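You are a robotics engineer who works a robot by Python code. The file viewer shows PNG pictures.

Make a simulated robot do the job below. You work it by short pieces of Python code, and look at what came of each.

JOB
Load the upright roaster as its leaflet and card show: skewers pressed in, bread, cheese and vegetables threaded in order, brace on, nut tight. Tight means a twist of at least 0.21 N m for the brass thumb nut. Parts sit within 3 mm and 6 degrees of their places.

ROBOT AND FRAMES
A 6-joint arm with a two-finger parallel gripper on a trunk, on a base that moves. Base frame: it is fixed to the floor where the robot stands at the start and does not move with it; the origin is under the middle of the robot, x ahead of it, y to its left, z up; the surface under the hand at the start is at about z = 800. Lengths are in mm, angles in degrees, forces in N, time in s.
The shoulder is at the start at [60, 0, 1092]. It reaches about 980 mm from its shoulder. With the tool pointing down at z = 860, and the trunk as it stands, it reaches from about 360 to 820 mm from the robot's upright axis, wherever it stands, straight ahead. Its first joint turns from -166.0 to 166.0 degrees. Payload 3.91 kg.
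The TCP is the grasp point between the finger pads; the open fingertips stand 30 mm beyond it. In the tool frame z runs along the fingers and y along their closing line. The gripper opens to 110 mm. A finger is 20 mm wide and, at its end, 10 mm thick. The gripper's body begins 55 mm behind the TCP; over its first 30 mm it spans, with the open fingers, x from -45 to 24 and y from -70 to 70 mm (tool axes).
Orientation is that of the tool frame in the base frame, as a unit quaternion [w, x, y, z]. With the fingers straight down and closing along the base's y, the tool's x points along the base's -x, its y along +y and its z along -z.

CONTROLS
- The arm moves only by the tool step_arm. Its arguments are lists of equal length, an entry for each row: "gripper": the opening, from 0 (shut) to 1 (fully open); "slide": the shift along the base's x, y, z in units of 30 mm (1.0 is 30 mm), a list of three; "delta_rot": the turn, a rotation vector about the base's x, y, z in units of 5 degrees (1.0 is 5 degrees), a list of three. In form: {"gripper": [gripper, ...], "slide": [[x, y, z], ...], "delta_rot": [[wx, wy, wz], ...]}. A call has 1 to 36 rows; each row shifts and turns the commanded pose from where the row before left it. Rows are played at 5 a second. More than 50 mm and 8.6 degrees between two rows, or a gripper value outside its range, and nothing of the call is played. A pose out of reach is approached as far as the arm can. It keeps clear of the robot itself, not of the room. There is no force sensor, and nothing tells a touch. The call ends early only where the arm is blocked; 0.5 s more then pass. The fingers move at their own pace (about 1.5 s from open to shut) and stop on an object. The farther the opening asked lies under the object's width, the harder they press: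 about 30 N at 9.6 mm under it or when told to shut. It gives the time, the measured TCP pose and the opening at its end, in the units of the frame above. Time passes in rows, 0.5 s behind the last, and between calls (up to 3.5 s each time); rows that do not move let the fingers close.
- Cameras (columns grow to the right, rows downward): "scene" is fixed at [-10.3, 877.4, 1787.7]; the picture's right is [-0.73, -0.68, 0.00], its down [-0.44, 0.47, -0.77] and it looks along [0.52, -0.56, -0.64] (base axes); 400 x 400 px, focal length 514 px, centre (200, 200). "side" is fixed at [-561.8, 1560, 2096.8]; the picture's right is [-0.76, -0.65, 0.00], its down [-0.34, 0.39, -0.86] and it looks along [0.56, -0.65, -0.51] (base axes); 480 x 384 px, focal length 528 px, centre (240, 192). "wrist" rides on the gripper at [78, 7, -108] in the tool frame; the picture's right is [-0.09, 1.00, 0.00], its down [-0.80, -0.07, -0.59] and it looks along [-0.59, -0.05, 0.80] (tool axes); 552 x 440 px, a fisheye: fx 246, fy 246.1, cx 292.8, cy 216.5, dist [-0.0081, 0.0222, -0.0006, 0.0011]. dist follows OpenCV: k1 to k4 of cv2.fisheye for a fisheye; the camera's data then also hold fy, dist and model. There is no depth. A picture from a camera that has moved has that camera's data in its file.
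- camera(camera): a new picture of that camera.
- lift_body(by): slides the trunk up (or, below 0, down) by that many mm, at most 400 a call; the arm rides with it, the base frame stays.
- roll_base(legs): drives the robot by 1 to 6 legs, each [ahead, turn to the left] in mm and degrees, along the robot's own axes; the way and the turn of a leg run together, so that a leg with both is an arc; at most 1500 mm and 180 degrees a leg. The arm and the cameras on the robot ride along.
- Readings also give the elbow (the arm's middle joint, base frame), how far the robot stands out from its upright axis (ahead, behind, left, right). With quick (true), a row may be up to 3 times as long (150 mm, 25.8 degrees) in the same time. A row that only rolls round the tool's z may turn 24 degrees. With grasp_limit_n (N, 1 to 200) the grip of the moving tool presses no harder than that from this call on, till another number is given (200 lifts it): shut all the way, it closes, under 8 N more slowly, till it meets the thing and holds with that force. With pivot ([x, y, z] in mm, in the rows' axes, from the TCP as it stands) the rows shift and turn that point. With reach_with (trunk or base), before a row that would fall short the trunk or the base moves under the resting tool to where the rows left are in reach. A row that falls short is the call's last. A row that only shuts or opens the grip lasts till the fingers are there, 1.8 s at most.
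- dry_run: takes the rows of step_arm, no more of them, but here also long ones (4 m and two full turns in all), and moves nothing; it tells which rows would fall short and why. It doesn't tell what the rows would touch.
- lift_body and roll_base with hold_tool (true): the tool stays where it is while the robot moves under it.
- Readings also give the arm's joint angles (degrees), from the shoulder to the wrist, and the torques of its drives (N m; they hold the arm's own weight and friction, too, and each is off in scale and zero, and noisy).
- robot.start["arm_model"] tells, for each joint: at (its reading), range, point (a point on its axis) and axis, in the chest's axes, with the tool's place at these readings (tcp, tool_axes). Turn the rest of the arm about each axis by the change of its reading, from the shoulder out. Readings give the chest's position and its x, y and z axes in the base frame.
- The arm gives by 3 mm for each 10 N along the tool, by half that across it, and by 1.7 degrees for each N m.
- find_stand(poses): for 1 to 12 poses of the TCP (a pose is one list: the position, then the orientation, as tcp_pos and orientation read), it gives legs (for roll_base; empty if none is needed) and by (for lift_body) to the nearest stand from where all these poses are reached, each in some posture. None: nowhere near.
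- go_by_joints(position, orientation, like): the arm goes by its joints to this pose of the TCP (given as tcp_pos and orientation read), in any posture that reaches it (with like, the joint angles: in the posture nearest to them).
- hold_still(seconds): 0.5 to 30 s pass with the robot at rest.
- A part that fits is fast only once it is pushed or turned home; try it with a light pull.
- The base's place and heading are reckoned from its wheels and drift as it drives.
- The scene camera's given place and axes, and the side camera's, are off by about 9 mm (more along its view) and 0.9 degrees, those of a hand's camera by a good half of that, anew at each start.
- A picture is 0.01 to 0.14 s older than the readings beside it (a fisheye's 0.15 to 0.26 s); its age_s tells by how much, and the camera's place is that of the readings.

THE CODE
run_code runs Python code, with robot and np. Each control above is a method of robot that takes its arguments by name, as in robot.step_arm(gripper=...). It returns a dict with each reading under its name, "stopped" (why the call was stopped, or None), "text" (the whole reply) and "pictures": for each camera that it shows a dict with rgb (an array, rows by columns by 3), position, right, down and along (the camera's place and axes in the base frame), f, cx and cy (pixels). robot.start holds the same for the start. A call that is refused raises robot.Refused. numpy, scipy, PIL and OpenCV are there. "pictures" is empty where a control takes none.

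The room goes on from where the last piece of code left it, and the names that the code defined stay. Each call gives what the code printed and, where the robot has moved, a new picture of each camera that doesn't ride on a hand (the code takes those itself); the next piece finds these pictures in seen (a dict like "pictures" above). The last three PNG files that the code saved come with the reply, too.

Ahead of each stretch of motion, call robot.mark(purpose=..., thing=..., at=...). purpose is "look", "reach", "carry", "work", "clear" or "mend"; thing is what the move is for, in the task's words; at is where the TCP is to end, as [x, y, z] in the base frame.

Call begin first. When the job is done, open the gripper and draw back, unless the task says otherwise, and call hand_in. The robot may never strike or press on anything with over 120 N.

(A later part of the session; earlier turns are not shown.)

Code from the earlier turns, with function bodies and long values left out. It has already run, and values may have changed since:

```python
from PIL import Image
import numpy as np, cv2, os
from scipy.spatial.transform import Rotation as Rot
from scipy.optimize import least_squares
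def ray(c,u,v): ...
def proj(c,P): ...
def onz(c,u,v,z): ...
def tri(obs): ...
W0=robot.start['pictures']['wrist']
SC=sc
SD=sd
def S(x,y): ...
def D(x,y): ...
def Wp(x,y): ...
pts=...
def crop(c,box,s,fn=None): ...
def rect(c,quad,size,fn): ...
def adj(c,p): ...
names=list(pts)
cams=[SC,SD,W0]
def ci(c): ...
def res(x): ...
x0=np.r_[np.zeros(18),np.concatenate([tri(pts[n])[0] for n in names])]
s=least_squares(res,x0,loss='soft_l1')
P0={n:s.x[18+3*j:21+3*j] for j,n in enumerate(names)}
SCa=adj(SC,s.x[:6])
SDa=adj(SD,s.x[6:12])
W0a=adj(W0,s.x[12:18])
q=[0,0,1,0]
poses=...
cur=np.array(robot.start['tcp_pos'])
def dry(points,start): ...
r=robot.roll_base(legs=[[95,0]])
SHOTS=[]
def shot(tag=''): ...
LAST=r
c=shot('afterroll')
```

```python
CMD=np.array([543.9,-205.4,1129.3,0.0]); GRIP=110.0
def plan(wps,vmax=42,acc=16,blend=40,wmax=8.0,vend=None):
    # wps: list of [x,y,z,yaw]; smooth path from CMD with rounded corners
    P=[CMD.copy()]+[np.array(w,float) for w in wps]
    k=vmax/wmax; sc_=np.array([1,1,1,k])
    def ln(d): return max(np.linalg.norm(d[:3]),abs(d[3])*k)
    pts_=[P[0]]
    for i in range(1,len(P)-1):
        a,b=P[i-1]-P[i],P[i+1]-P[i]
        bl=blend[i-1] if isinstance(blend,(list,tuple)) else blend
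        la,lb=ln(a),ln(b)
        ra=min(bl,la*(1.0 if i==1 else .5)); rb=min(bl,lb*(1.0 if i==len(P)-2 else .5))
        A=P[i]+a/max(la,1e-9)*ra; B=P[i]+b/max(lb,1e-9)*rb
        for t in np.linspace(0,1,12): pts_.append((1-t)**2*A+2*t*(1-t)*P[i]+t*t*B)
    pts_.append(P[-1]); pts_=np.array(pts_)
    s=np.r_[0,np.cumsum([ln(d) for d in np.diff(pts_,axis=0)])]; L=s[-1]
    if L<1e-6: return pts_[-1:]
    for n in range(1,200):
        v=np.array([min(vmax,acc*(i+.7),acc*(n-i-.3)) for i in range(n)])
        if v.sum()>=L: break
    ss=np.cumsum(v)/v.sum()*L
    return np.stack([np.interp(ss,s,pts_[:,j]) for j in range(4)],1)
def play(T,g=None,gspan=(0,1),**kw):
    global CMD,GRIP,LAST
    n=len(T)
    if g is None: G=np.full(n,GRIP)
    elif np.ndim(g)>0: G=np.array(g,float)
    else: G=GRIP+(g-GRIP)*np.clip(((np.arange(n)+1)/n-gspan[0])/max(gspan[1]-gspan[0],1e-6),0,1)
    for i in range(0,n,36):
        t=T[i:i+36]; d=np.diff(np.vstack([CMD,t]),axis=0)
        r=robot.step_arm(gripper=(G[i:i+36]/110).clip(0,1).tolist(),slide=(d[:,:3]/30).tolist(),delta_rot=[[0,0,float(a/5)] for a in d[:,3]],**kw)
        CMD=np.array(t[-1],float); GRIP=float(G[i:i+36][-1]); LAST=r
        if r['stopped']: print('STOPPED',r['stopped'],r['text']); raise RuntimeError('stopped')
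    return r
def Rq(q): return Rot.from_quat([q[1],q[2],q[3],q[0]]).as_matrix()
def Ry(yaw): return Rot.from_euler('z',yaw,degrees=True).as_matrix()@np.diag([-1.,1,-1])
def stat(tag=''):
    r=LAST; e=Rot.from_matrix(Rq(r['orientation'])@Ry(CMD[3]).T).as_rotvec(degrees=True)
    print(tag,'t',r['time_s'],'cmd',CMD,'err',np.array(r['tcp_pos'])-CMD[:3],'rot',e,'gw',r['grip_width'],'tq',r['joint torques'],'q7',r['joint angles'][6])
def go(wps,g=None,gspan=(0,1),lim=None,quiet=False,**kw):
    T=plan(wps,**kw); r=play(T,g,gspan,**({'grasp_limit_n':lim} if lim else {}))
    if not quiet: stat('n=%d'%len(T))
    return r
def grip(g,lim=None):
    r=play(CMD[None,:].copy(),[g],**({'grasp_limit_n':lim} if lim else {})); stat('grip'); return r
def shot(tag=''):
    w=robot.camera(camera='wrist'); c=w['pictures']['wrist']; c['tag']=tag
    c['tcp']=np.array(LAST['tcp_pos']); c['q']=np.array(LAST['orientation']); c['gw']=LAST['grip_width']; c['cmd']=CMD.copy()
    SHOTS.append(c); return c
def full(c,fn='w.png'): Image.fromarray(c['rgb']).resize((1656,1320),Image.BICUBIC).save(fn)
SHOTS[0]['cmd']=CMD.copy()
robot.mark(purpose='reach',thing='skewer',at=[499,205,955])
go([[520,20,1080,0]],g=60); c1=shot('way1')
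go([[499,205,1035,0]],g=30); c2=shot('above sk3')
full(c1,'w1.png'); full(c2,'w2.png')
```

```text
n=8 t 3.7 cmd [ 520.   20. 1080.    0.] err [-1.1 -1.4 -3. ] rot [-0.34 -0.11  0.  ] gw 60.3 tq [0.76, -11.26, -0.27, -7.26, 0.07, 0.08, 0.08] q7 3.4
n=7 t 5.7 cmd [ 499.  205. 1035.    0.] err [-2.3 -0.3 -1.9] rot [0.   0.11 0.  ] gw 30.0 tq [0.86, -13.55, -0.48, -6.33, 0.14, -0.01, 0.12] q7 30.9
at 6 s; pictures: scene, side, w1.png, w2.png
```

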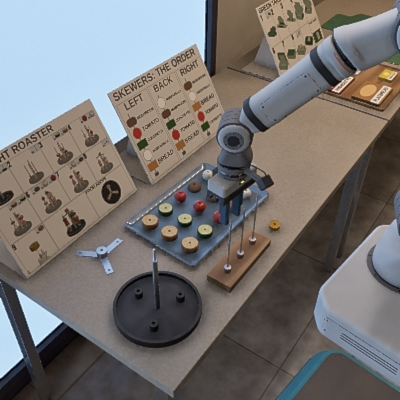

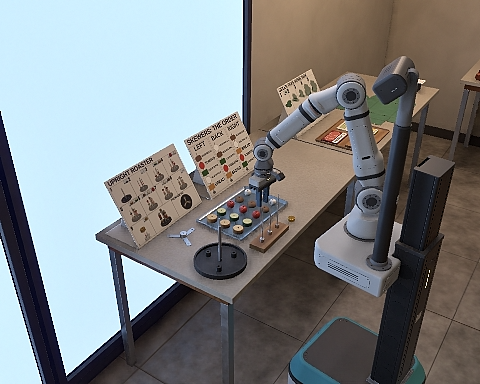

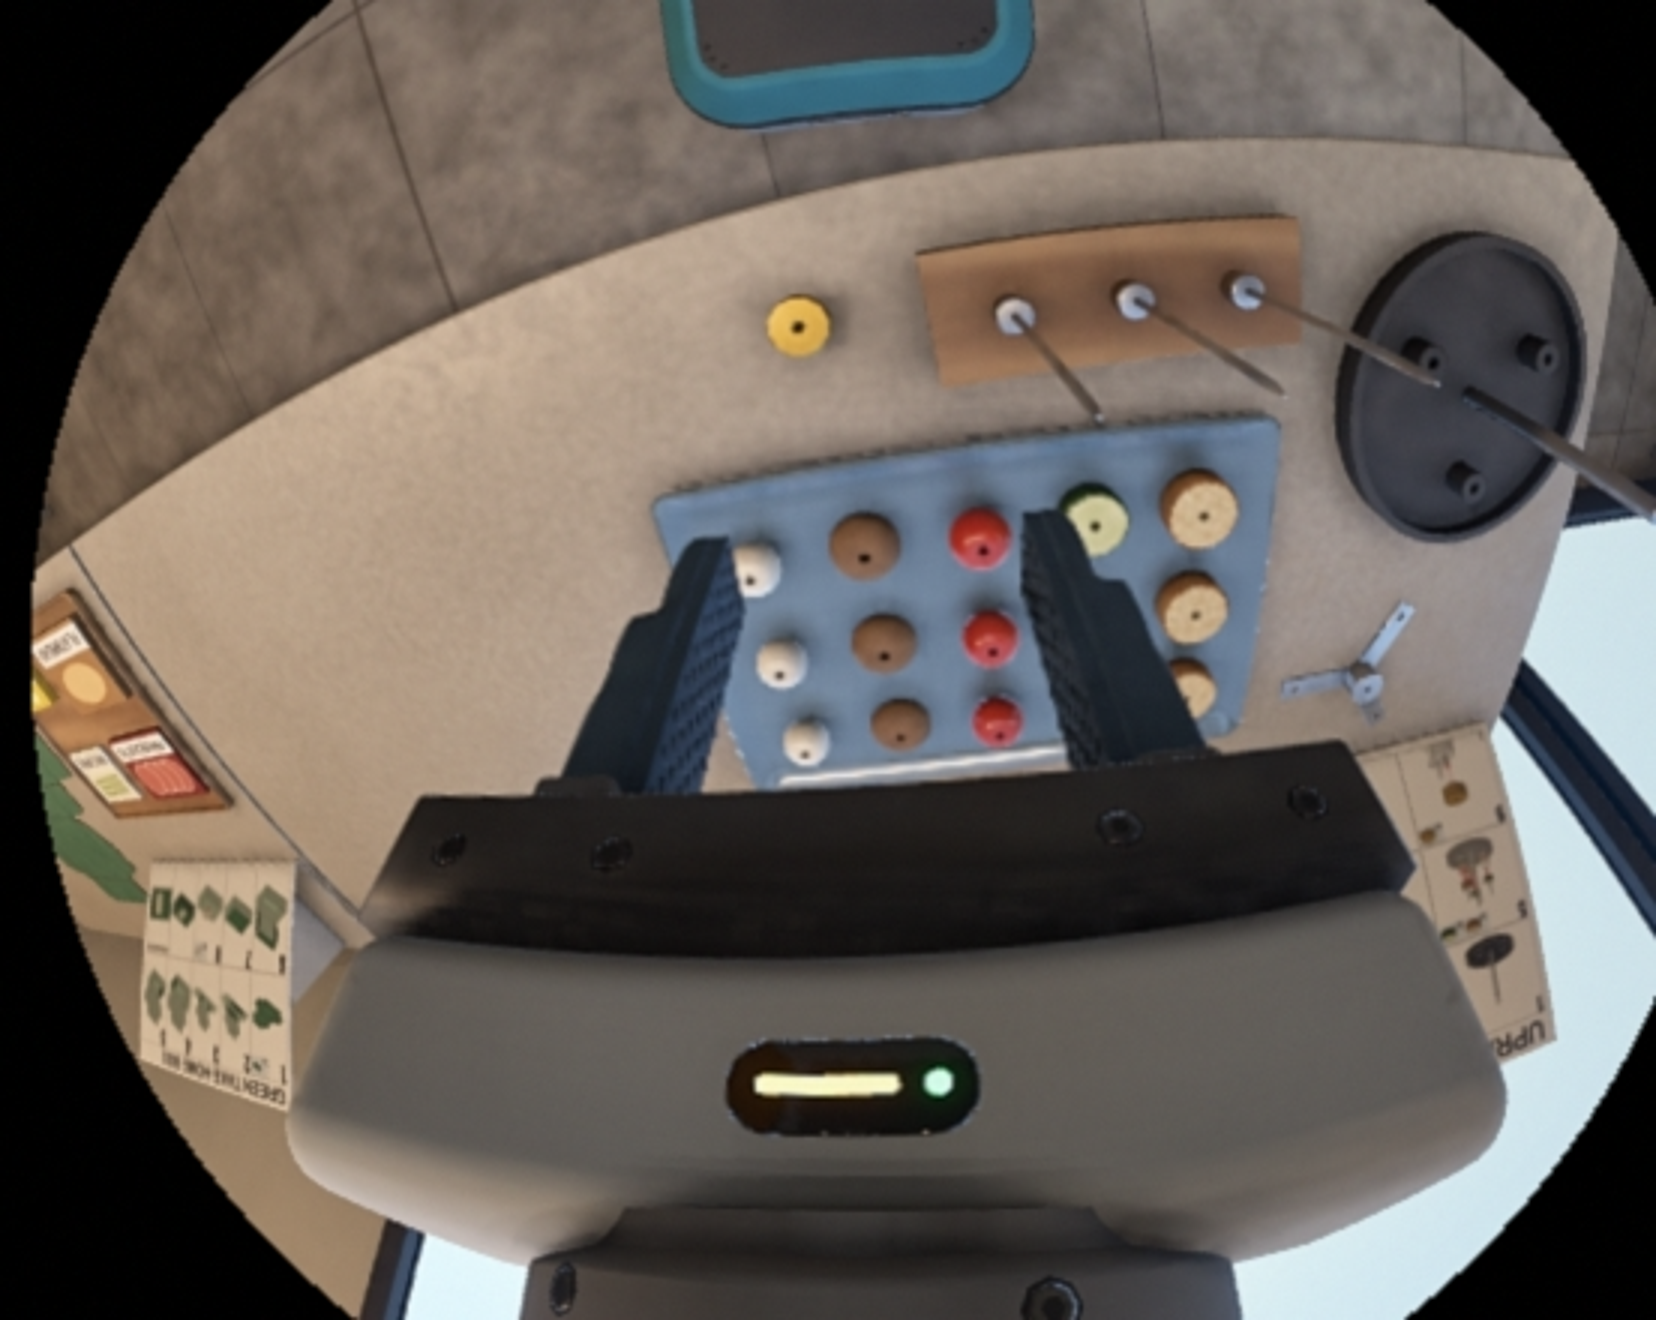

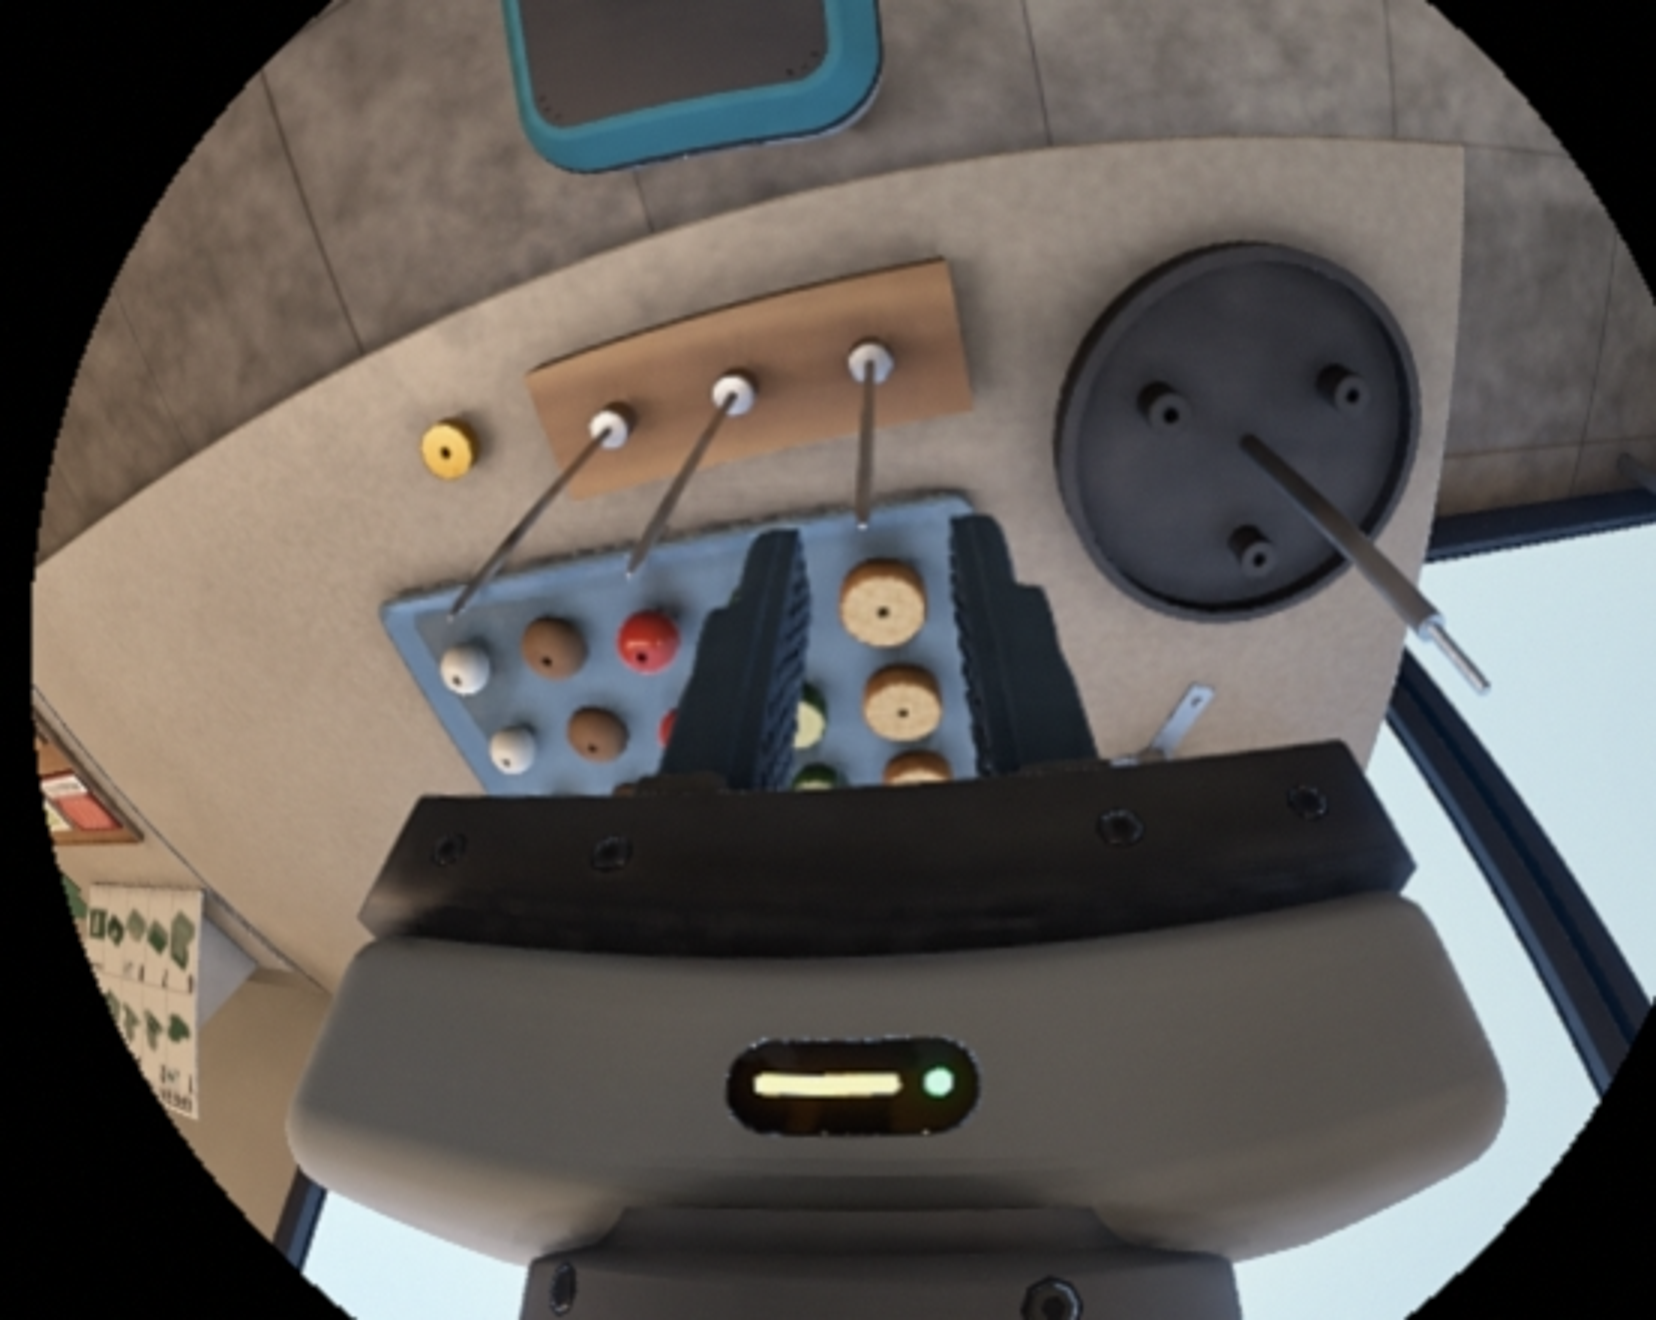

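```python
np.set_printoptions(precision=3,suppress=True,linewidth=170)
def camR(c): return np.stack([c['right'],c['down'],c['along']],1)
for c in SHOTS:
    Rt=Rq(c['q']); print(c['tag'],Rt.T@(c['position']-c['tcp']),c['position'],(Rt.T@camR(c)).T.ravel())
print(robot.camera(camera='wrist').keys())
def gridcrop(c,box,s,fn=None,marks=(),step=10,gain=1.0):
    from PIL import ImageDraw
    x0,y0,x1,y1=[int(round(b)) for b in box]
    a=Image.fromarray(np.clip(c['rgb'].astype(float)*gain,0,255).astype(np.uint8)).crop((x0,y0,x1,y1))
    im=a.resize(((x1-x0)*s,(y1-y0)*s),Image.BICUBIC); d=ImageDraw.Draw(im)
    for x in range((x0//step+1)*step,x1,step): X=(x-x0+.5)*s; d.line([X,0,X,8],fill='yellow'); d.text((X+2,8),str(x),fill='yellow')
    for y in range((y0//step+1)*step,y1,step): Y=(y-y0+.5)*s; d.line([0,Y,8,Y],fill='yellow'); d.text((10,Y-5),str(y),fill='yellow')
    for m in marks:
        m=np.asarray(m)
        if m.ndim==1:
            X,Y=(m[0]-x0+.5)*s,(m[1]-y0+.5)*s
            for dx,dy in((1,0),(-1,0),(0,1),(0,-1)): d.line([X+3*dx,Y+3*dy,X+9*dx,Y+9*dy],fill=(0,255,0))
        else: d.line([tuple(p) for p in (m-[x0,y0]+.5)*s],fill=(0,255,255))
    if fn: im.save(fn)
    return im
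def tile(ims,fn,cols=3):
    w=max(i.width for i in ims); h=max(i.height for i in ims); rows=(len(ims)+cols-1)//cols
    o=Image.new('RGB',(w*cols,h*rows))
    for k,i in enumerate(ims): o.paste(i,((k%cols)*w,(k//cols)*h))
    o.save(fn)
gridcrop(c2,(210,105,370,275),8,'w1.png',gain=1.6)
gridcrop(c2,(345,70,510,240),8,'w2.png',gain=1.8)
tile([gridcrop(SHOTS[0],(160,170,240,275),7,gain=2),gridcrop(SHOTS[0],(365,155,445,260),7,gain=2),gridcrop(c1,(190,170,270,275),7,gain=2),gridcrop(c1,(325,160,405,265),7,gain=2)],'w3.png',2)
```

```text
afterroll [  76.614    6.686 -107.161] [ 467.2 -198.3 1237. ] [-0.087  0.996 -0.002 -0.8   -0.071 -0.596 -0.594 -0.05   0.803]
way1 [  77.479    7.736 -110.804] [ 441.2   27.  1187.6] [-0.089  0.996  0.    -0.802 -0.071 -0.593 -0.591 -0.053  0.805]
above sk3 [  77.714    6.8   -106.745] [ 419.2  211.5 1140. ] [-0.087  0.996 -0.002 -0.8   -0.071 -0.596 -0.594 -0.051  0.803]
dict_keys(['stopped', 'text', 'taken', 'pictures'])
at 6 s; pictures: w1.png, w2.png, w3.png
```

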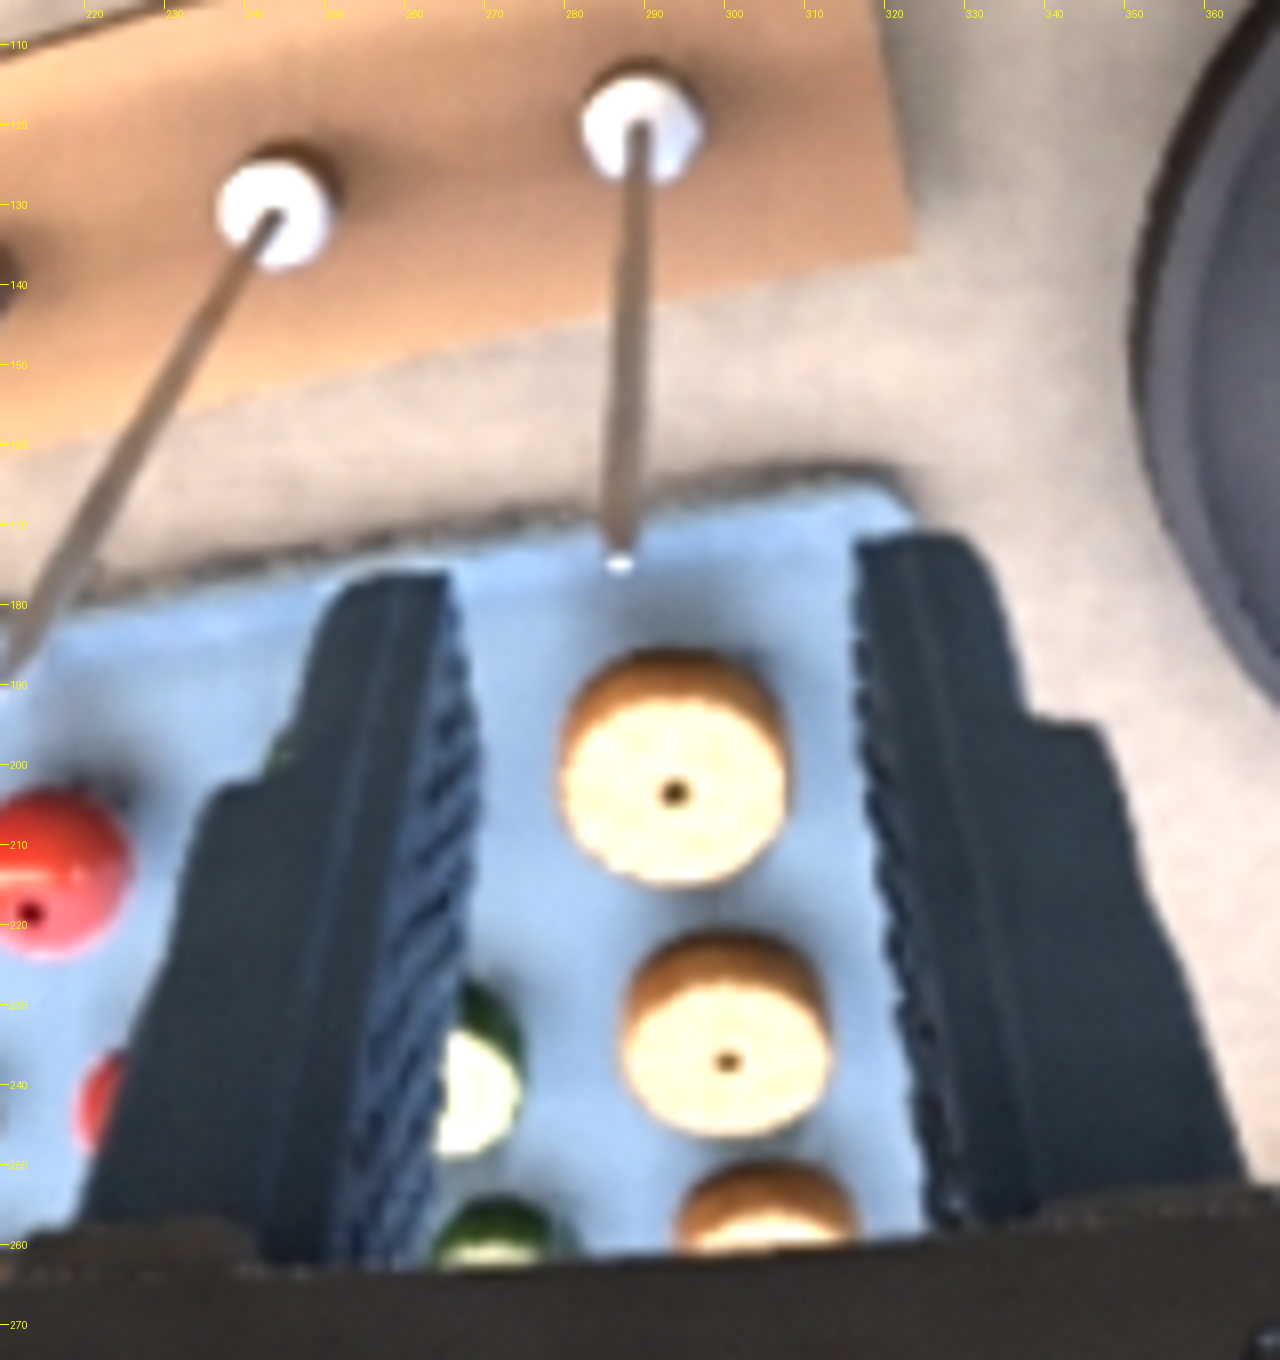

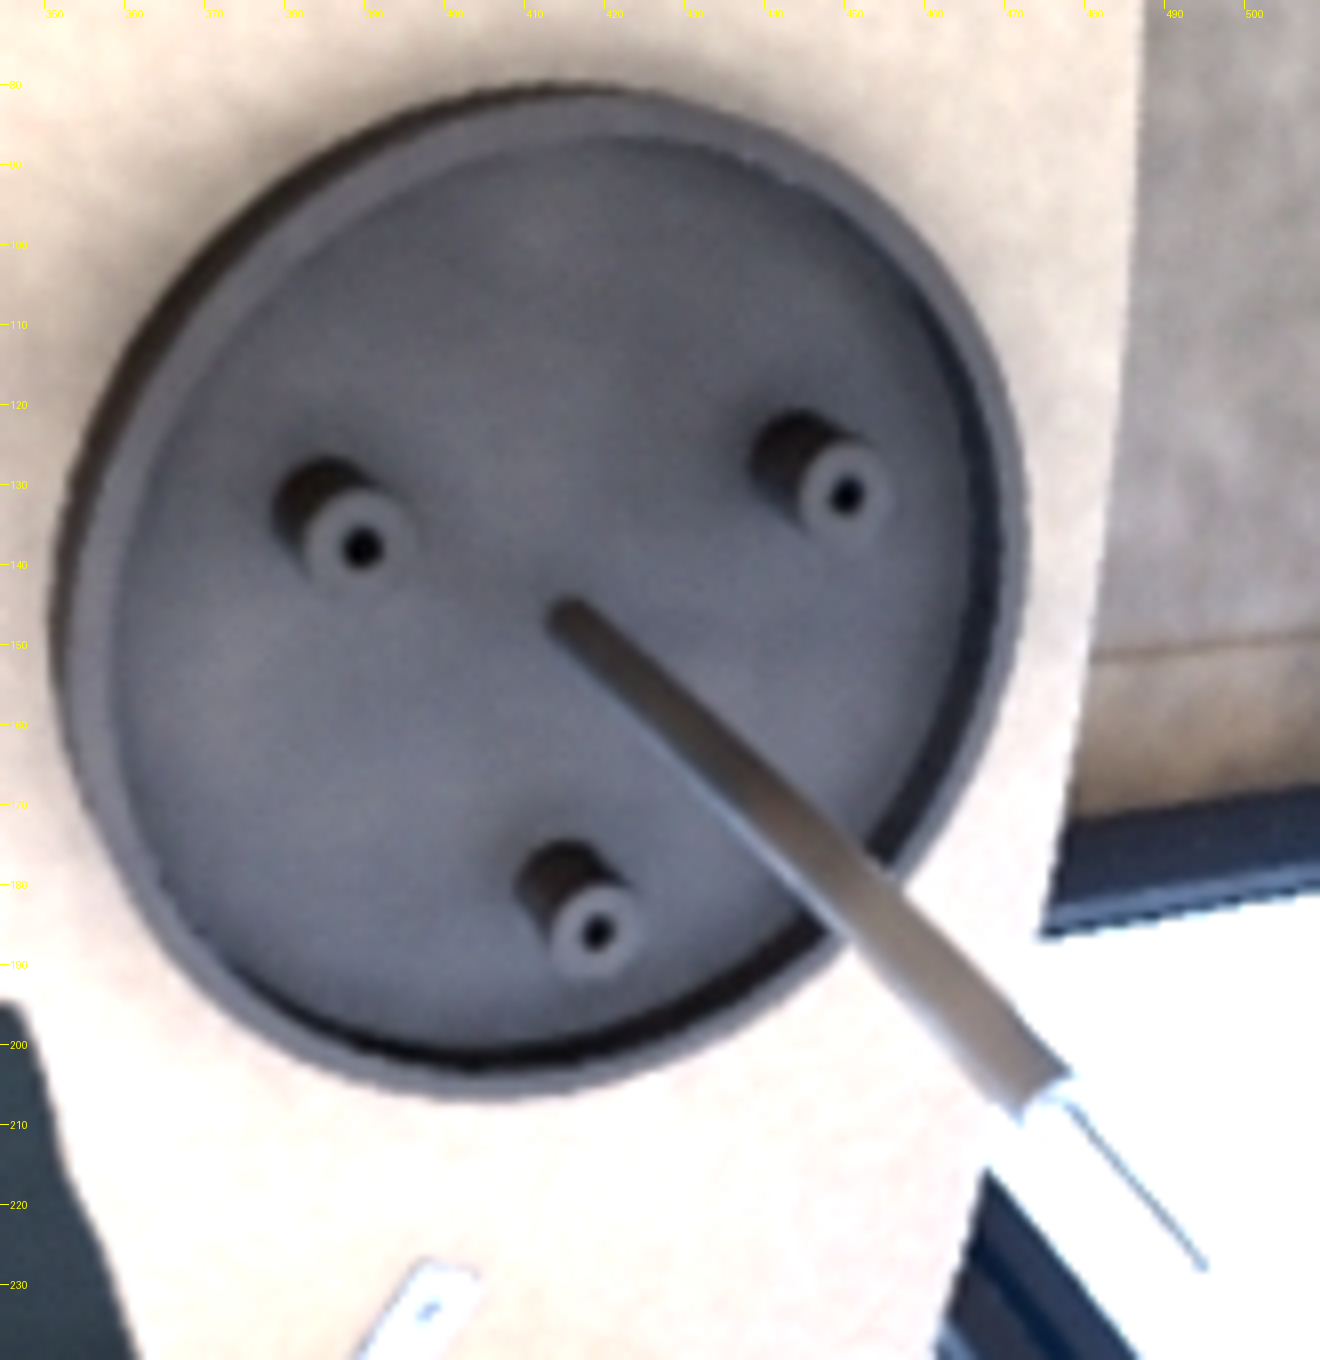

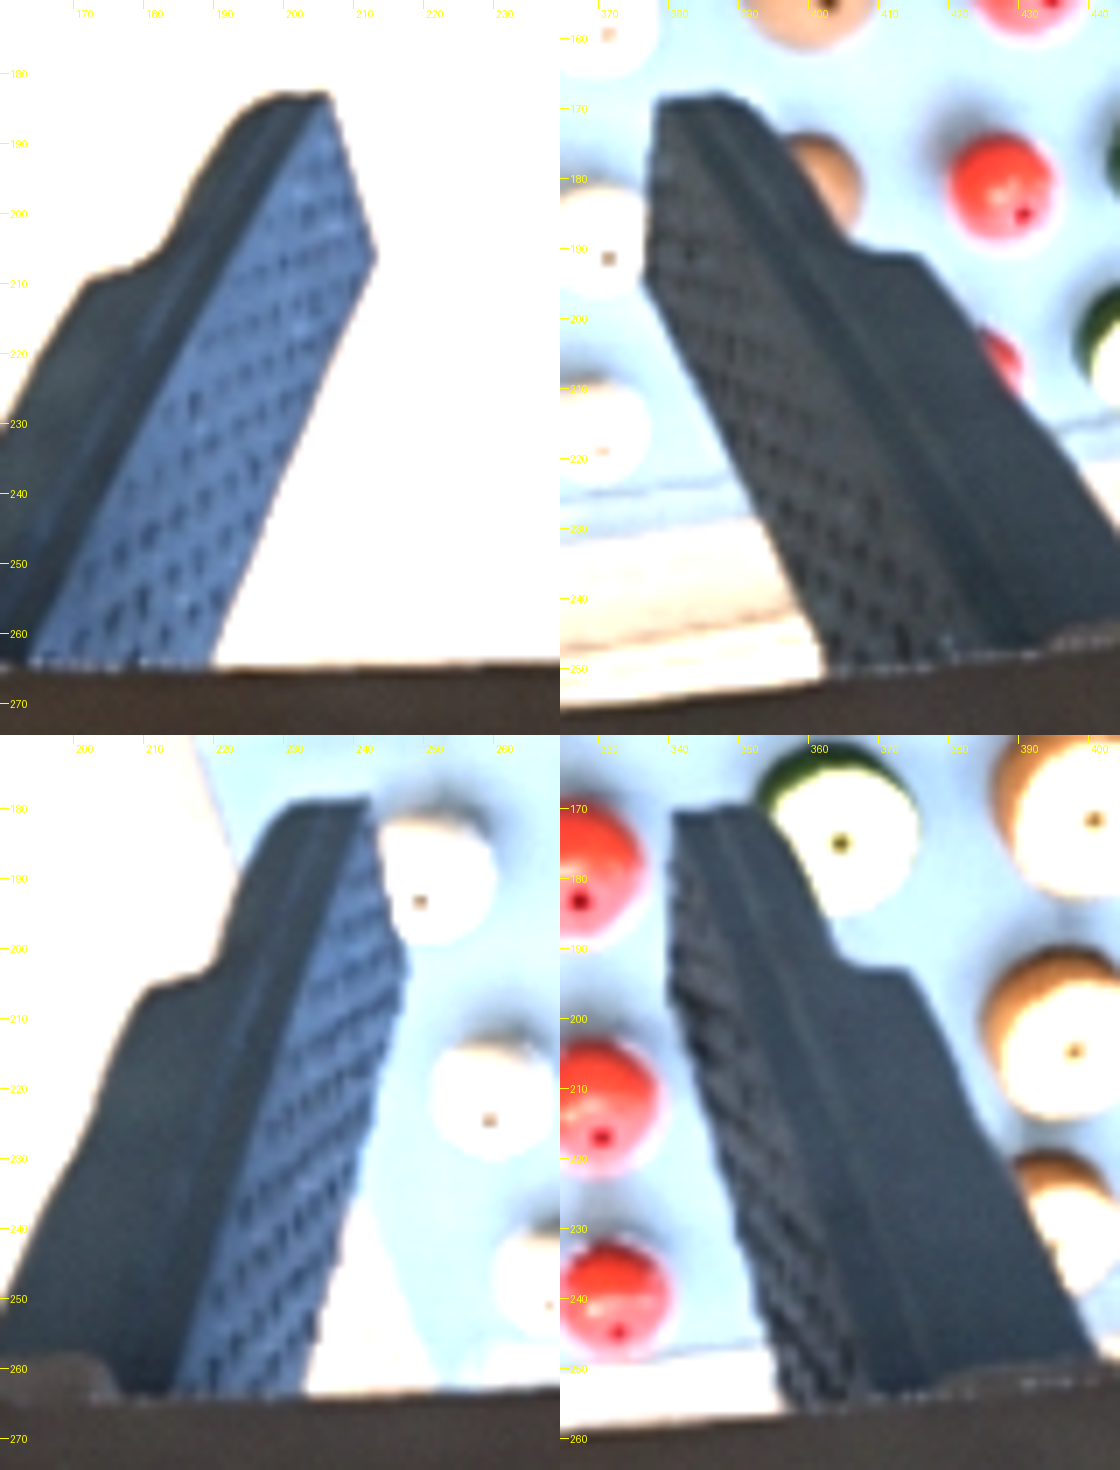

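```python
c2b=shot('above sk3 rest'); print(c2b['position'],c2['position'],camR(c2b).ravel()-camR(c2).ravel())
from scipy import ndimage as ndi
def blob(c,uv,rad=3.5,search=2,ch=None,sign=1):
    im=c['rgb'].astype(float); g=im.mean(2) if ch is None else im[...,ch]
    g=g*sign
    u0,v0=int(round(uv[0])),int(round(uv[1]))
    if not(12<u0<g.shape[1]-12 and 12<v0<g.shape[0]-12): return None
    dog=ndi.gaussian_filter(g,rad*.8)-ndi.gaussian_filter(g,rad*.3)
    w=dog[v0-search:v0+search+1,u0-search:u0+search+1]; j,i=np.unravel_index(w.argmax(),w.shape); u0+=i-search; v0+=j-search
    R=int(np.ceil(rad))+1; yy,xx=np.mgrid[v0-R:v0+R+1,u0-R:u0+R+1]; m=np.hypot(xx-u0,yy-v0)<=rad+.5
    x,y,z=xx[m],yy[m],g[yy[m],xx[m]]
    def f(p): return p[3]+p[4]*(x-u0)+p[5]*(y-v0)-p[2]*np.exp(-((x-p[0])**2+(y-p[1])**2)/(2*p[6]**2))-z
    s=least_squares(f,[u0,v0,z.max()-z.min(),z.max(),0,0,rad*.35])
    return s.x[:2]
def F(x,y): return (x/3-.5,y/3-.5)
def H(x,y): return (x/2-.5,y/2-.5)
c0=SHOTS[0]
man={0:{'nut':H(793,170),'moz1':H(744,319),'moz2':H(744,383),'moz3':H(742,439),'mush1':H(807,310),'tom1':H(870,310),'tom2':H(862,371),'cour1':H(918,302),'cour2':H(908,360),'cour3':H(897,412),'bread1':H(965,299),'bread2':H(953,355),'bread3':H(940,405)},
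1:{'nut':F(798,327),'moz1':F(750,581),'moz2':F(780,675),'moz3':F(805,754),'mush1':F(864,558),'mush2':F(884,655),'mush3':F(900,735),'tom1':F(983,550),'tom2':F(993,652),'tom3':F(999,736),'cour1':F(1095,526),'bread1':F(1203,516),'bread2':F(1195,615),'sockR':F(1431,360),'sockL':F(1546,357),'sockB':F(1471,486)},
3:{'nut':F(445,453),'moz1':F(457,680),'moz2':F(506,762),'mush1':F(546,660),'mush2':F(592,748),'tom1':F(641,657),'bread1':F(882,612),'bread2':F(902,713),'sockR':F(1170,415),'sockL':F(1352,396),'sockB':F(1257,558)}}
OBS={}
for i,d in man.items():
    for n,uv in d.items(): OBS[(i,n)]=blob(SHOTS[i],uv,rad=4 if n.startswith(('sock','nut')) else 3)
for n,uv in man[3].items(): print(n,np.array(uv),OBS[(3,n)],blob(c2,uv,rad=4 if n.startswith(('sock','nut')) else 3)-OBS[(3,n)])
# finger corners
FC=[((10,-55.05,30),(206.4,182.6)),((-10,-55.05,30),(213.4,206.2)),((10,55.05,30),(378.0,168.6)),((-10,55.05,30),(376.2,194.8)),
    ((10,-30.1,30),(242.3,178.5)),((-10,-30.1,30),(248.0,202.7)),((10,30.1,30),(340.6,170.5)),((-10,30.1,30),(339.8,195.8)),
    ((10,-15,30),(265.5,175.8)),((10,15,30),(316.0,171.5))]
CT0=np.array([77.5,6.9,-107.5]); CR0=Rot.from_matrix(np.mean([Rq(c['q']).T@camR(c) for c in SHOTS],0)).as_matrix()
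print(CR0.T)
def mk(pos,R,c=c2): return dict(position=pos,right=R[:,0],down=R[:,1],along=R[:,2],f=c['f'],fy=c['fy'],cx=c['cx'],cy=c['cy'],dist=c['dist'],model='fisheye')
def rv(v): return Rot.from_rotvec(np.radians(v)).as_matrix()
def toolcam(e): return mk(CT0+e[:3],rv(e[3:6])@CR0)
def rf(e): return np.r_[np.concatenate([(proj(toolcam(e),P)-uv)/.4 for P,uv in FC]),e[:3]/3,e[3:]/.3]
s=least_squares(rf,np.zeros(6)); print(s.x,s.fun[:20].reshape(-1,2)*.4)
```

```text
[ 419.2  211.5 1140. ] [ 419.2  211.5 1140. ] [0. 0. 0. 0. 0. 0. 0. 0. 0.]
nut [147.833 150.5  ] [148.046 150.473] [-0.003  0.003]
moz1 [151.833 226.167] [151.781 226.519] [0.003 0.003]
moz2 [168.167 253.5  ] [168.47  253.659] [-0.01  -0.003]
mush1 [181.5 219.5] [181.837 220.102] [ 0.015 -0.003]
mush2 [196.833 248.833] [196.993 249.083] [0.001 0.023]
tom1 [213.167 218.5  ] [213.425 218.754] [0.005 0.013]
bread1 [293.5 203.5] [293.882 203.638] [-0.007  0.01 ]
bread2 [300.167 237.167] [300.549 237.312] [-0.005  0.005]
sockR [389.5   137.833] [389.736 138.076] [-0.014  0.013]
sockL [450.167 131.5  ] [450.438 131.56 ] [-0.007 -0.017]
sockB [418.5 185.5] [419.278 186.158] [-0.014  0.006]
[[-0.088  0.996 -0.001]
 [-0.8   -0.071 -0.595]
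 [-0.593 -0.051  0.803]]
[ 0.267  0.112  3.352  0.034 -0.471  0.013] [[-0.465 -0.852]
 [ 0.335  0.808]
 [ 0.573 -0.556]
 [-0.417  0.168]
 [ 0.345 -0.889]
 [ 0.497  1.324]
 [-0.76  -0.648]
 [-0.365  1.455]
 [ 0.921 -0.514]
 [-0.66  -0.127]]
at 6 s; pictures: none, as the robot has not moved
```

```python
def base_pose(c):
    Rt=camR(c)@CR0.T; Rt=Rot.from_matrix(Rt).as_matrix(); return np.array(c['position'])-Rt@CT0,Rt
OBS.update({(3,'tip3'):np.array([287.1,174.9]),(3,'col3'):np.array([289.8,120.7]),(3,'col2'):np.array([243.7,131.1]),(3,'col1'):np.array(F(609,429))+.2,
 (3,'tip2'):np.array(F(630,573))+.2,(3,'tip1'):np.array(F(452,615))+.2,(1,'tip1'):np.array(F(1099,417))+.2,(1,'tip2'):np.array(F(1284,394))+.2,(1,'tip3'):np.array(F(1438,384))+.2,
 (1,'col1'):np.array(F(1015,316))+.2,(1,'col2'):np.array(F(1136,301))+.2,(1,'col3'):np.array(F(1247,292))+.2})
E=np.zeros(6); LM={}; DP={}
def camof(i,e=None,dp=None):
    e=E if e is None else e; dp=DP.get(i,np.zeros(6)) if dp is None else dp
    p,Rt=base_pose(SHOTS[i]); p=p+dp[:3]; Rt=rv(dp[3:])@Rt
    return mk(p+Rt@(CT0+e[:3]),Rt@rv(e[3:])@CR0)
def poseof(i):
    dp=DP.get(i,np.zeros(6)); p,Rt=base_pose(SHOTS[i]); return p+dp[:3],rv(dp[3:])@Rt
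def BA(verbose=True,sp=.7,sr=.12):
    global E
    from collections import Counter
    from scipy.sparse import lil_matrix
    cnt=Counter(n for i,n in OBS); ns=[n for n in cnt if cnt[n]>1]; ids=sorted({i for i,n in OBS if n in ns})
    for n in ns:
        if n not in LM: LM[n]=tri([(camof(i),*OBS[(i,m)]) for i,m in OBS if m==n])[0]
    per={i:[n for j,n in OBS if j==i and n in ns] for i in ids}
    idx={i:[ns.index(n) for n in per[i]] for i in ids}; uv={i:np.array([OBS[(i,n)] for n in per[i]]) for i in ids}
    sg={i:np.array([.5 if n.startswith(('tip','col','post')) else .2 for n in per[i]])[:,None] for i in ids}
    FP=np.array([p for p,u in FC],float); FU=np.array([u for p,u in FC])+.2
    k0=8+6*len(ids)
    def f(x):
        e=x[:6]; L=x[k0:].reshape(-1,3); r=[]
        for a,i in enumerate(ids):
            dp=x[8+6*a:14+6*a]; r.append(((proj(camof(i,e,dp),L[idx[i]])-uv[i])/sg[i]).ravel()); r.append(dp[:3]/sp); r.append(dp[3:]/sr)
        Q=FP.copy(); Q[:,0]*=1+x[6]/10; Q[:,1]+=np.sign(Q[:,1])*x[7]
        r.append(((proj(toolcam(e),Q)-FU)/.4).ravel()); r.append(e[:3]/3); r.append(e[3:]/.35); r.append(x[6:8]/.6)
        return np.concatenate(r)
    x0=np.concatenate([E,[0,0]]+[DP.get(i,np.zeros(6)) for i in ids]+[LM[n] for n in ns])
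    s=least_squares(f,x0,loss='soft_l1',f_scale=2.0); x=s.x; E=x[:6].copy()
    for a,i in enumerate(ids): DP[i]=x[8+6*a:14+6*a].copy()
    for a,n in enumerate(ns): LM[n]=x[k0+3*a:k0+3*a+3].copy()
    C=np.sqrt(np.diag(np.linalg.inv(s.jac.T@s.jac)))
    print('E',E,'sd',C[:6],'fing',x[6:8],'rms',np.sqrt(np.mean(s.fun**2)))
    if verbose:
        for i in ids:
            p,Rt=poseof(i); rr=proj(camof(i),np.array([LM[n] for n in per[i]]))-uv[i]
            print(i,SHOTS[i]['tag'],'dp',DP[i],'pose-cmd',p-SHOTS[i]['cmd'][:3],Rot.from_matrix(Rt@Ry(SHOTS[i]['cmd'][3]).T).as_rotvec(degrees=True),'rms %.2f'%np.sqrt(np.mean(rr**2)),[n for n,q_ in zip(per[i],rr) if np.abs(q_).max()>.8])
        for a,n in enumerate(ns): print(n,LM[n],C[k0+3*a:k0+3*a+3].round(1))
BA()
```

```text
E [-0.051  0.24   0.732  0.092  0.102  0.011] sd [0.874 0.543 0.858 0.172 0.319 0.126] fing [-0.5    0.715] rms 0.40369461731166334
0 afterroll dp [-0.248  0.073  0.243  0.058  0.03   0.018] pose-cmd [0.453 0.184 0.378] [-0.007  0.085  0.043] rms 0.04 []
1 way1 dp [-0.002 -0.286 -0.852 -0.012 -0.02   0.032] pose-cmd [-1.376 -1.053 -0.746] [-0.437  0.016 -0.02 ] rms 0.08 []
3 above sk3 rest dp [ 0.25   0.21   0.521 -0.069 -0.001  0.003] pose-cmd [-2.179 -0.143 -2.075] [-0.053  0.069  0.016] rms 0.08 []
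nut [511.303 -23.278 813.933] [1.5 0.9 1.5]
moz1 [648.632 -68.611 828.26 ] [1.6 1.1 1.7]
moz2 [718.874 -63.141 827.355] [1.8 1.1 2. ]
moz3 [788.313 -57.925 827.605] [2.1 1.3 2.4]
mush1 [643.467  -2.531 822.106] [1.6 1.  1.7]
tom1 [638.02   63.488 832.849] [1.5 1.  1.7]
tom2 [708.163  68.68  832.328] [1.8 1.2 2.2]
cour1 [632.83  129.346 820.64 ] [1.7 1.2 2.2]
bread1 [627.821 195.065 822.636] [1.6 1.  2. ]
bread2 [697.815 200.516 822.147] [1.8 1.2 2.2]
mush2 [713.472   2.971 822.003] [1.9 1.2 2.2]
sockR [526.998 336.003 827.29 ] [1.6 1.5 2.8]
sockL [514.612 435.803 827.115] [1.7 2.9 3.8]
sockB [606.78  396.39  827.124] [2.1 2.1 3.2]
tip3 [495.162 201.305 988.097] [0.9 0.7 1.5]
col3 [495.136 201.297 835.417] [1.5 1.  2.6]
col2 [501.97  141.586 836.532] [1.5 1.  2.3]
col1 [509.53   82.245 835.512] [1.5 1.  2.3]
tip2 [502.621 142.106 986.484] [0.9 0.7 1.3]
tip1 [510.244  82.681 985.469] [0.9 0.7 1.3]
at 6 s; pictures: none, as the robot has not moved
```

```python
def onaxis(c,uv,xy):
    d=ray(c,*uv); o=np.array(c['position']); t=(np.array(xy)-o[:2])@d[:2]/(d[:2]@d[:2]); return o+t*d
CEN=np.mean([LM[k] for k in('sockR','sockL','sockB')],0); print(CEN)
C3=camof(3)
print('post top',onaxis(C3,F(1483,686),CEN[:2]),'shoulder',onaxis(C3,F(1430,624),CEN[:2]),'foot',onaxis(C3,(415.8,147),CEN[:2]))
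print('stand corners',tri([(camof(1),*F(918,254)),(C3,*F(527,375))]),tri([(camof(1),*F(1301,342)),(C3,*F(973,408))]))
robot.mark(purpose='reach',thing='skewer',at=[495,201,962])
go([[497,201.5,1015,0],[497,201.5,964,0]],g=16,vmax=25,acc=10,blend=15)
c=shot('at sk3'); i=len(SHOTS)-1
print(base_pose(c)[0]); C=camof(i)
gridcrop(c,(215,95,375,275),7,'w1.png',marks=[proj(C,LM['col3']),proj(C,LM['tip3']),proj(C,LM['col2']),proj(C,LM['bread1'])],gain=1.3)
```

```text
[549.464 389.398 827.176]
post top [ 549.641  389.268 1003.026] shoulder [549.43  389.423 969.358] foot [548.582 390.038 806.145]
stand corners (array([479.436,  39.109, 817.799]), [array([0.1, 0.6]), array([-0.2, -0.5])]) (array([522.766, 244.399, 820.538]), [array([0., 0.]), array([-0., -0.])])
n=5 t 7.4 cmd [497.  201.5 964.    0. ] err [-1.9 -0.6  0. ] rot [0.    0.115 0.   ] gw 16.3 tq [0.42, -14.14, 0.04, -5.46, 0.01, -0.01, 0.06] q7 30.6
[495.308 200.354 964.198]
at 7 s; pictures: scene, side, w1.png
```

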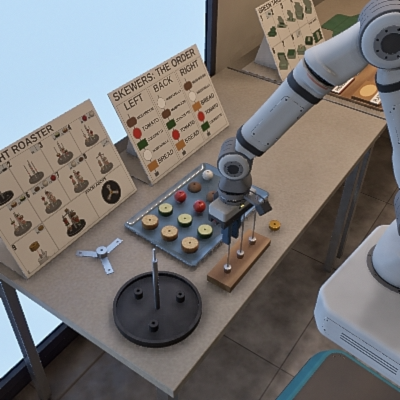

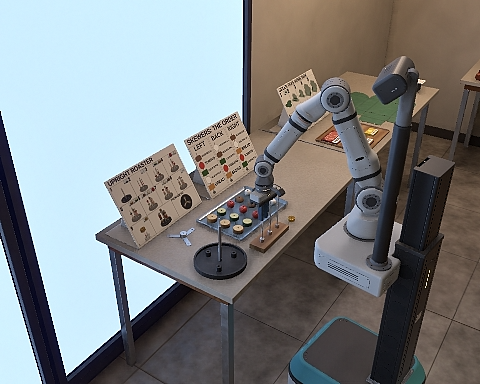

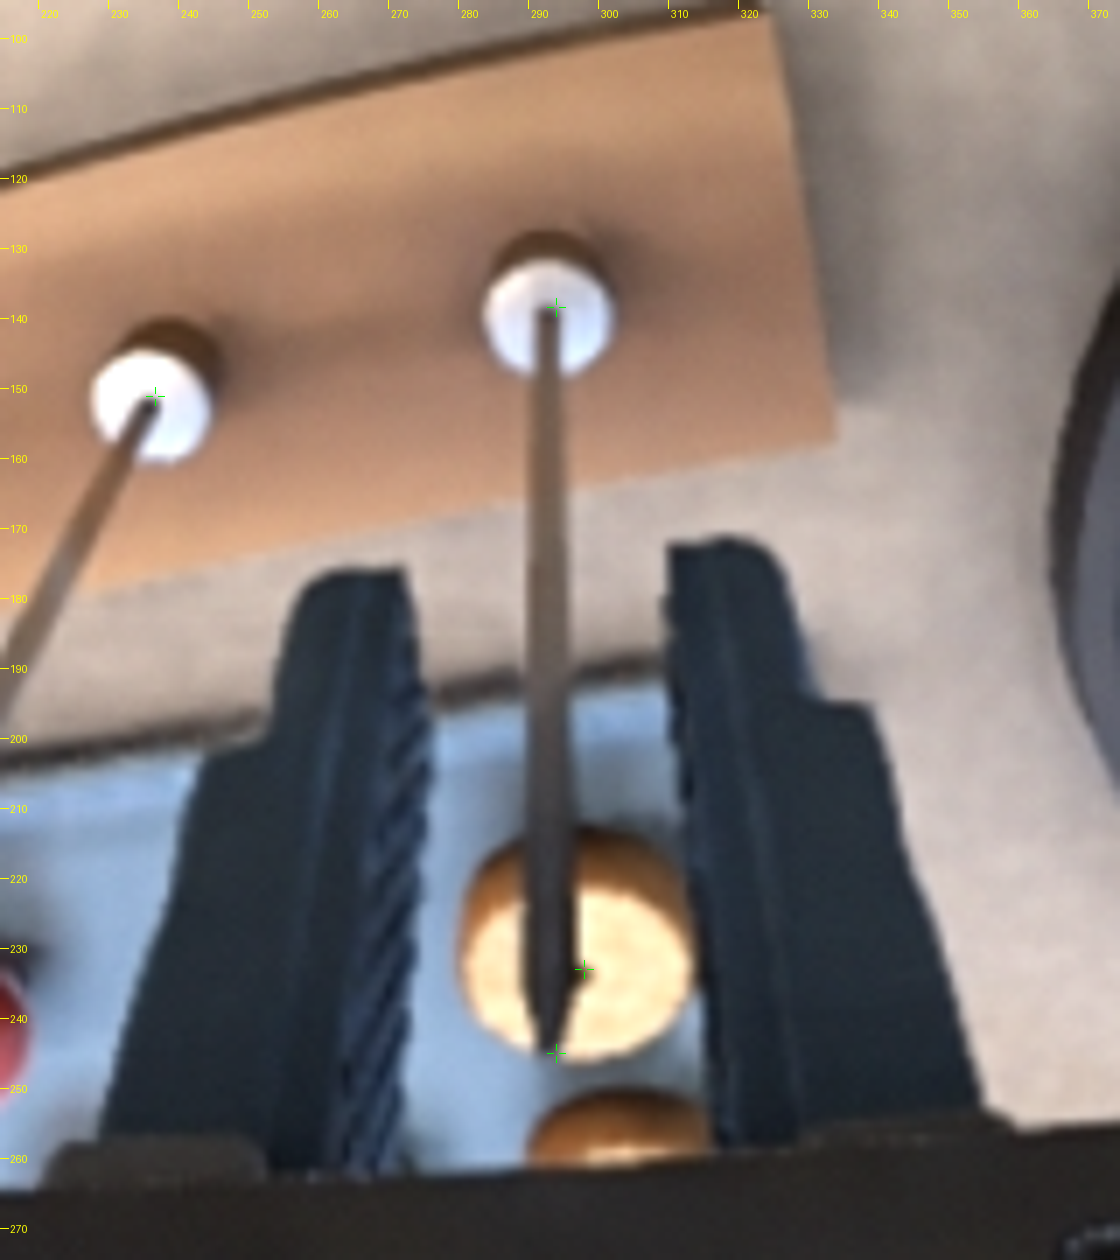

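```python
def play(T,g=None,gspan=(0,1),**kw):
    global CMD,GRIP,LAST
    n=len(T)
    if g is None: G=np.full(n,GRIP)
    elif np.ndim(g)>0: G=np.array(g,float)
    else: G=np.where(np.arange(n)>=int(gspan[0]*n),float(g),GRIP)
    for i in range(0,n,36):
        t=T[i:i+36]; d=np.diff(np.vstack([CMD,t]),axis=0)
        r=robot.step_arm(gripper=(G[i:i+36]/110).clip(0,1).tolist(),slide=(d[:,:3]/30).tolist(),delta_rot=[[0,0,float(a/5)] for a in d[:,3]],**kw)
        CMD=np.array(t[-1],float); GRIP=float(G[i:i+36][-1]); LAST=r
        if r['stopped']: print('STOPPED',r['stopped'],r['text']); raise RuntimeError('stopped')
    return r
cA=shot('at sk3 rest'); iA=len(SHOTS)-1
grip(0)
cB=shot('sk3 gripped')
robot.mark(purpose='carry',thing='skewer',at=[607,396,975])
# round the post on the far side
go([[497,201.5,1030,0],[620,300,1030,0],[608,396.4,1012,0]],blend=[30,70],vmax=36,acc=12)
cC=shot('sk3 over B'); C=camof(len(SHOTS)-1); print(base_pose(cC)[0])
tile([gridcrop(cA,(255,115,335,265),6,gain=1.3),gridcrop(cB,(255,115,335,265),6,gain=1.3),gridcrop(cC,(255,115,335,265),6,gain=1.3,marks=[proj(C,LM['sockB'])])],'w1.png')
full(cC,'w2.png')
```

```text
grip t 8.0 cmd [497.  201.5 964.    0. ] err [-1.7 -0.4 -0.2] rot [0.    0.115 0.   ] gw 3.4 tq [0.74, -14.27, 0.26, -5.2, 0.08, 0.05, 0.06] q7 30.5
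n=11 t 10.6 cmd [ 608.   396.4 1012.     0. ] err [2.2 0.8 0.4] rot [0.    0.115 0.   ] gw 3.4 tq [0.94, -23.07, -0.04, -7.59, 0.1, -0.05, 0.02] q7 41.2
[ 609.828  397.332 1012.157]
at 11 s; pictures: scene, side, w1.png, w2.png
```

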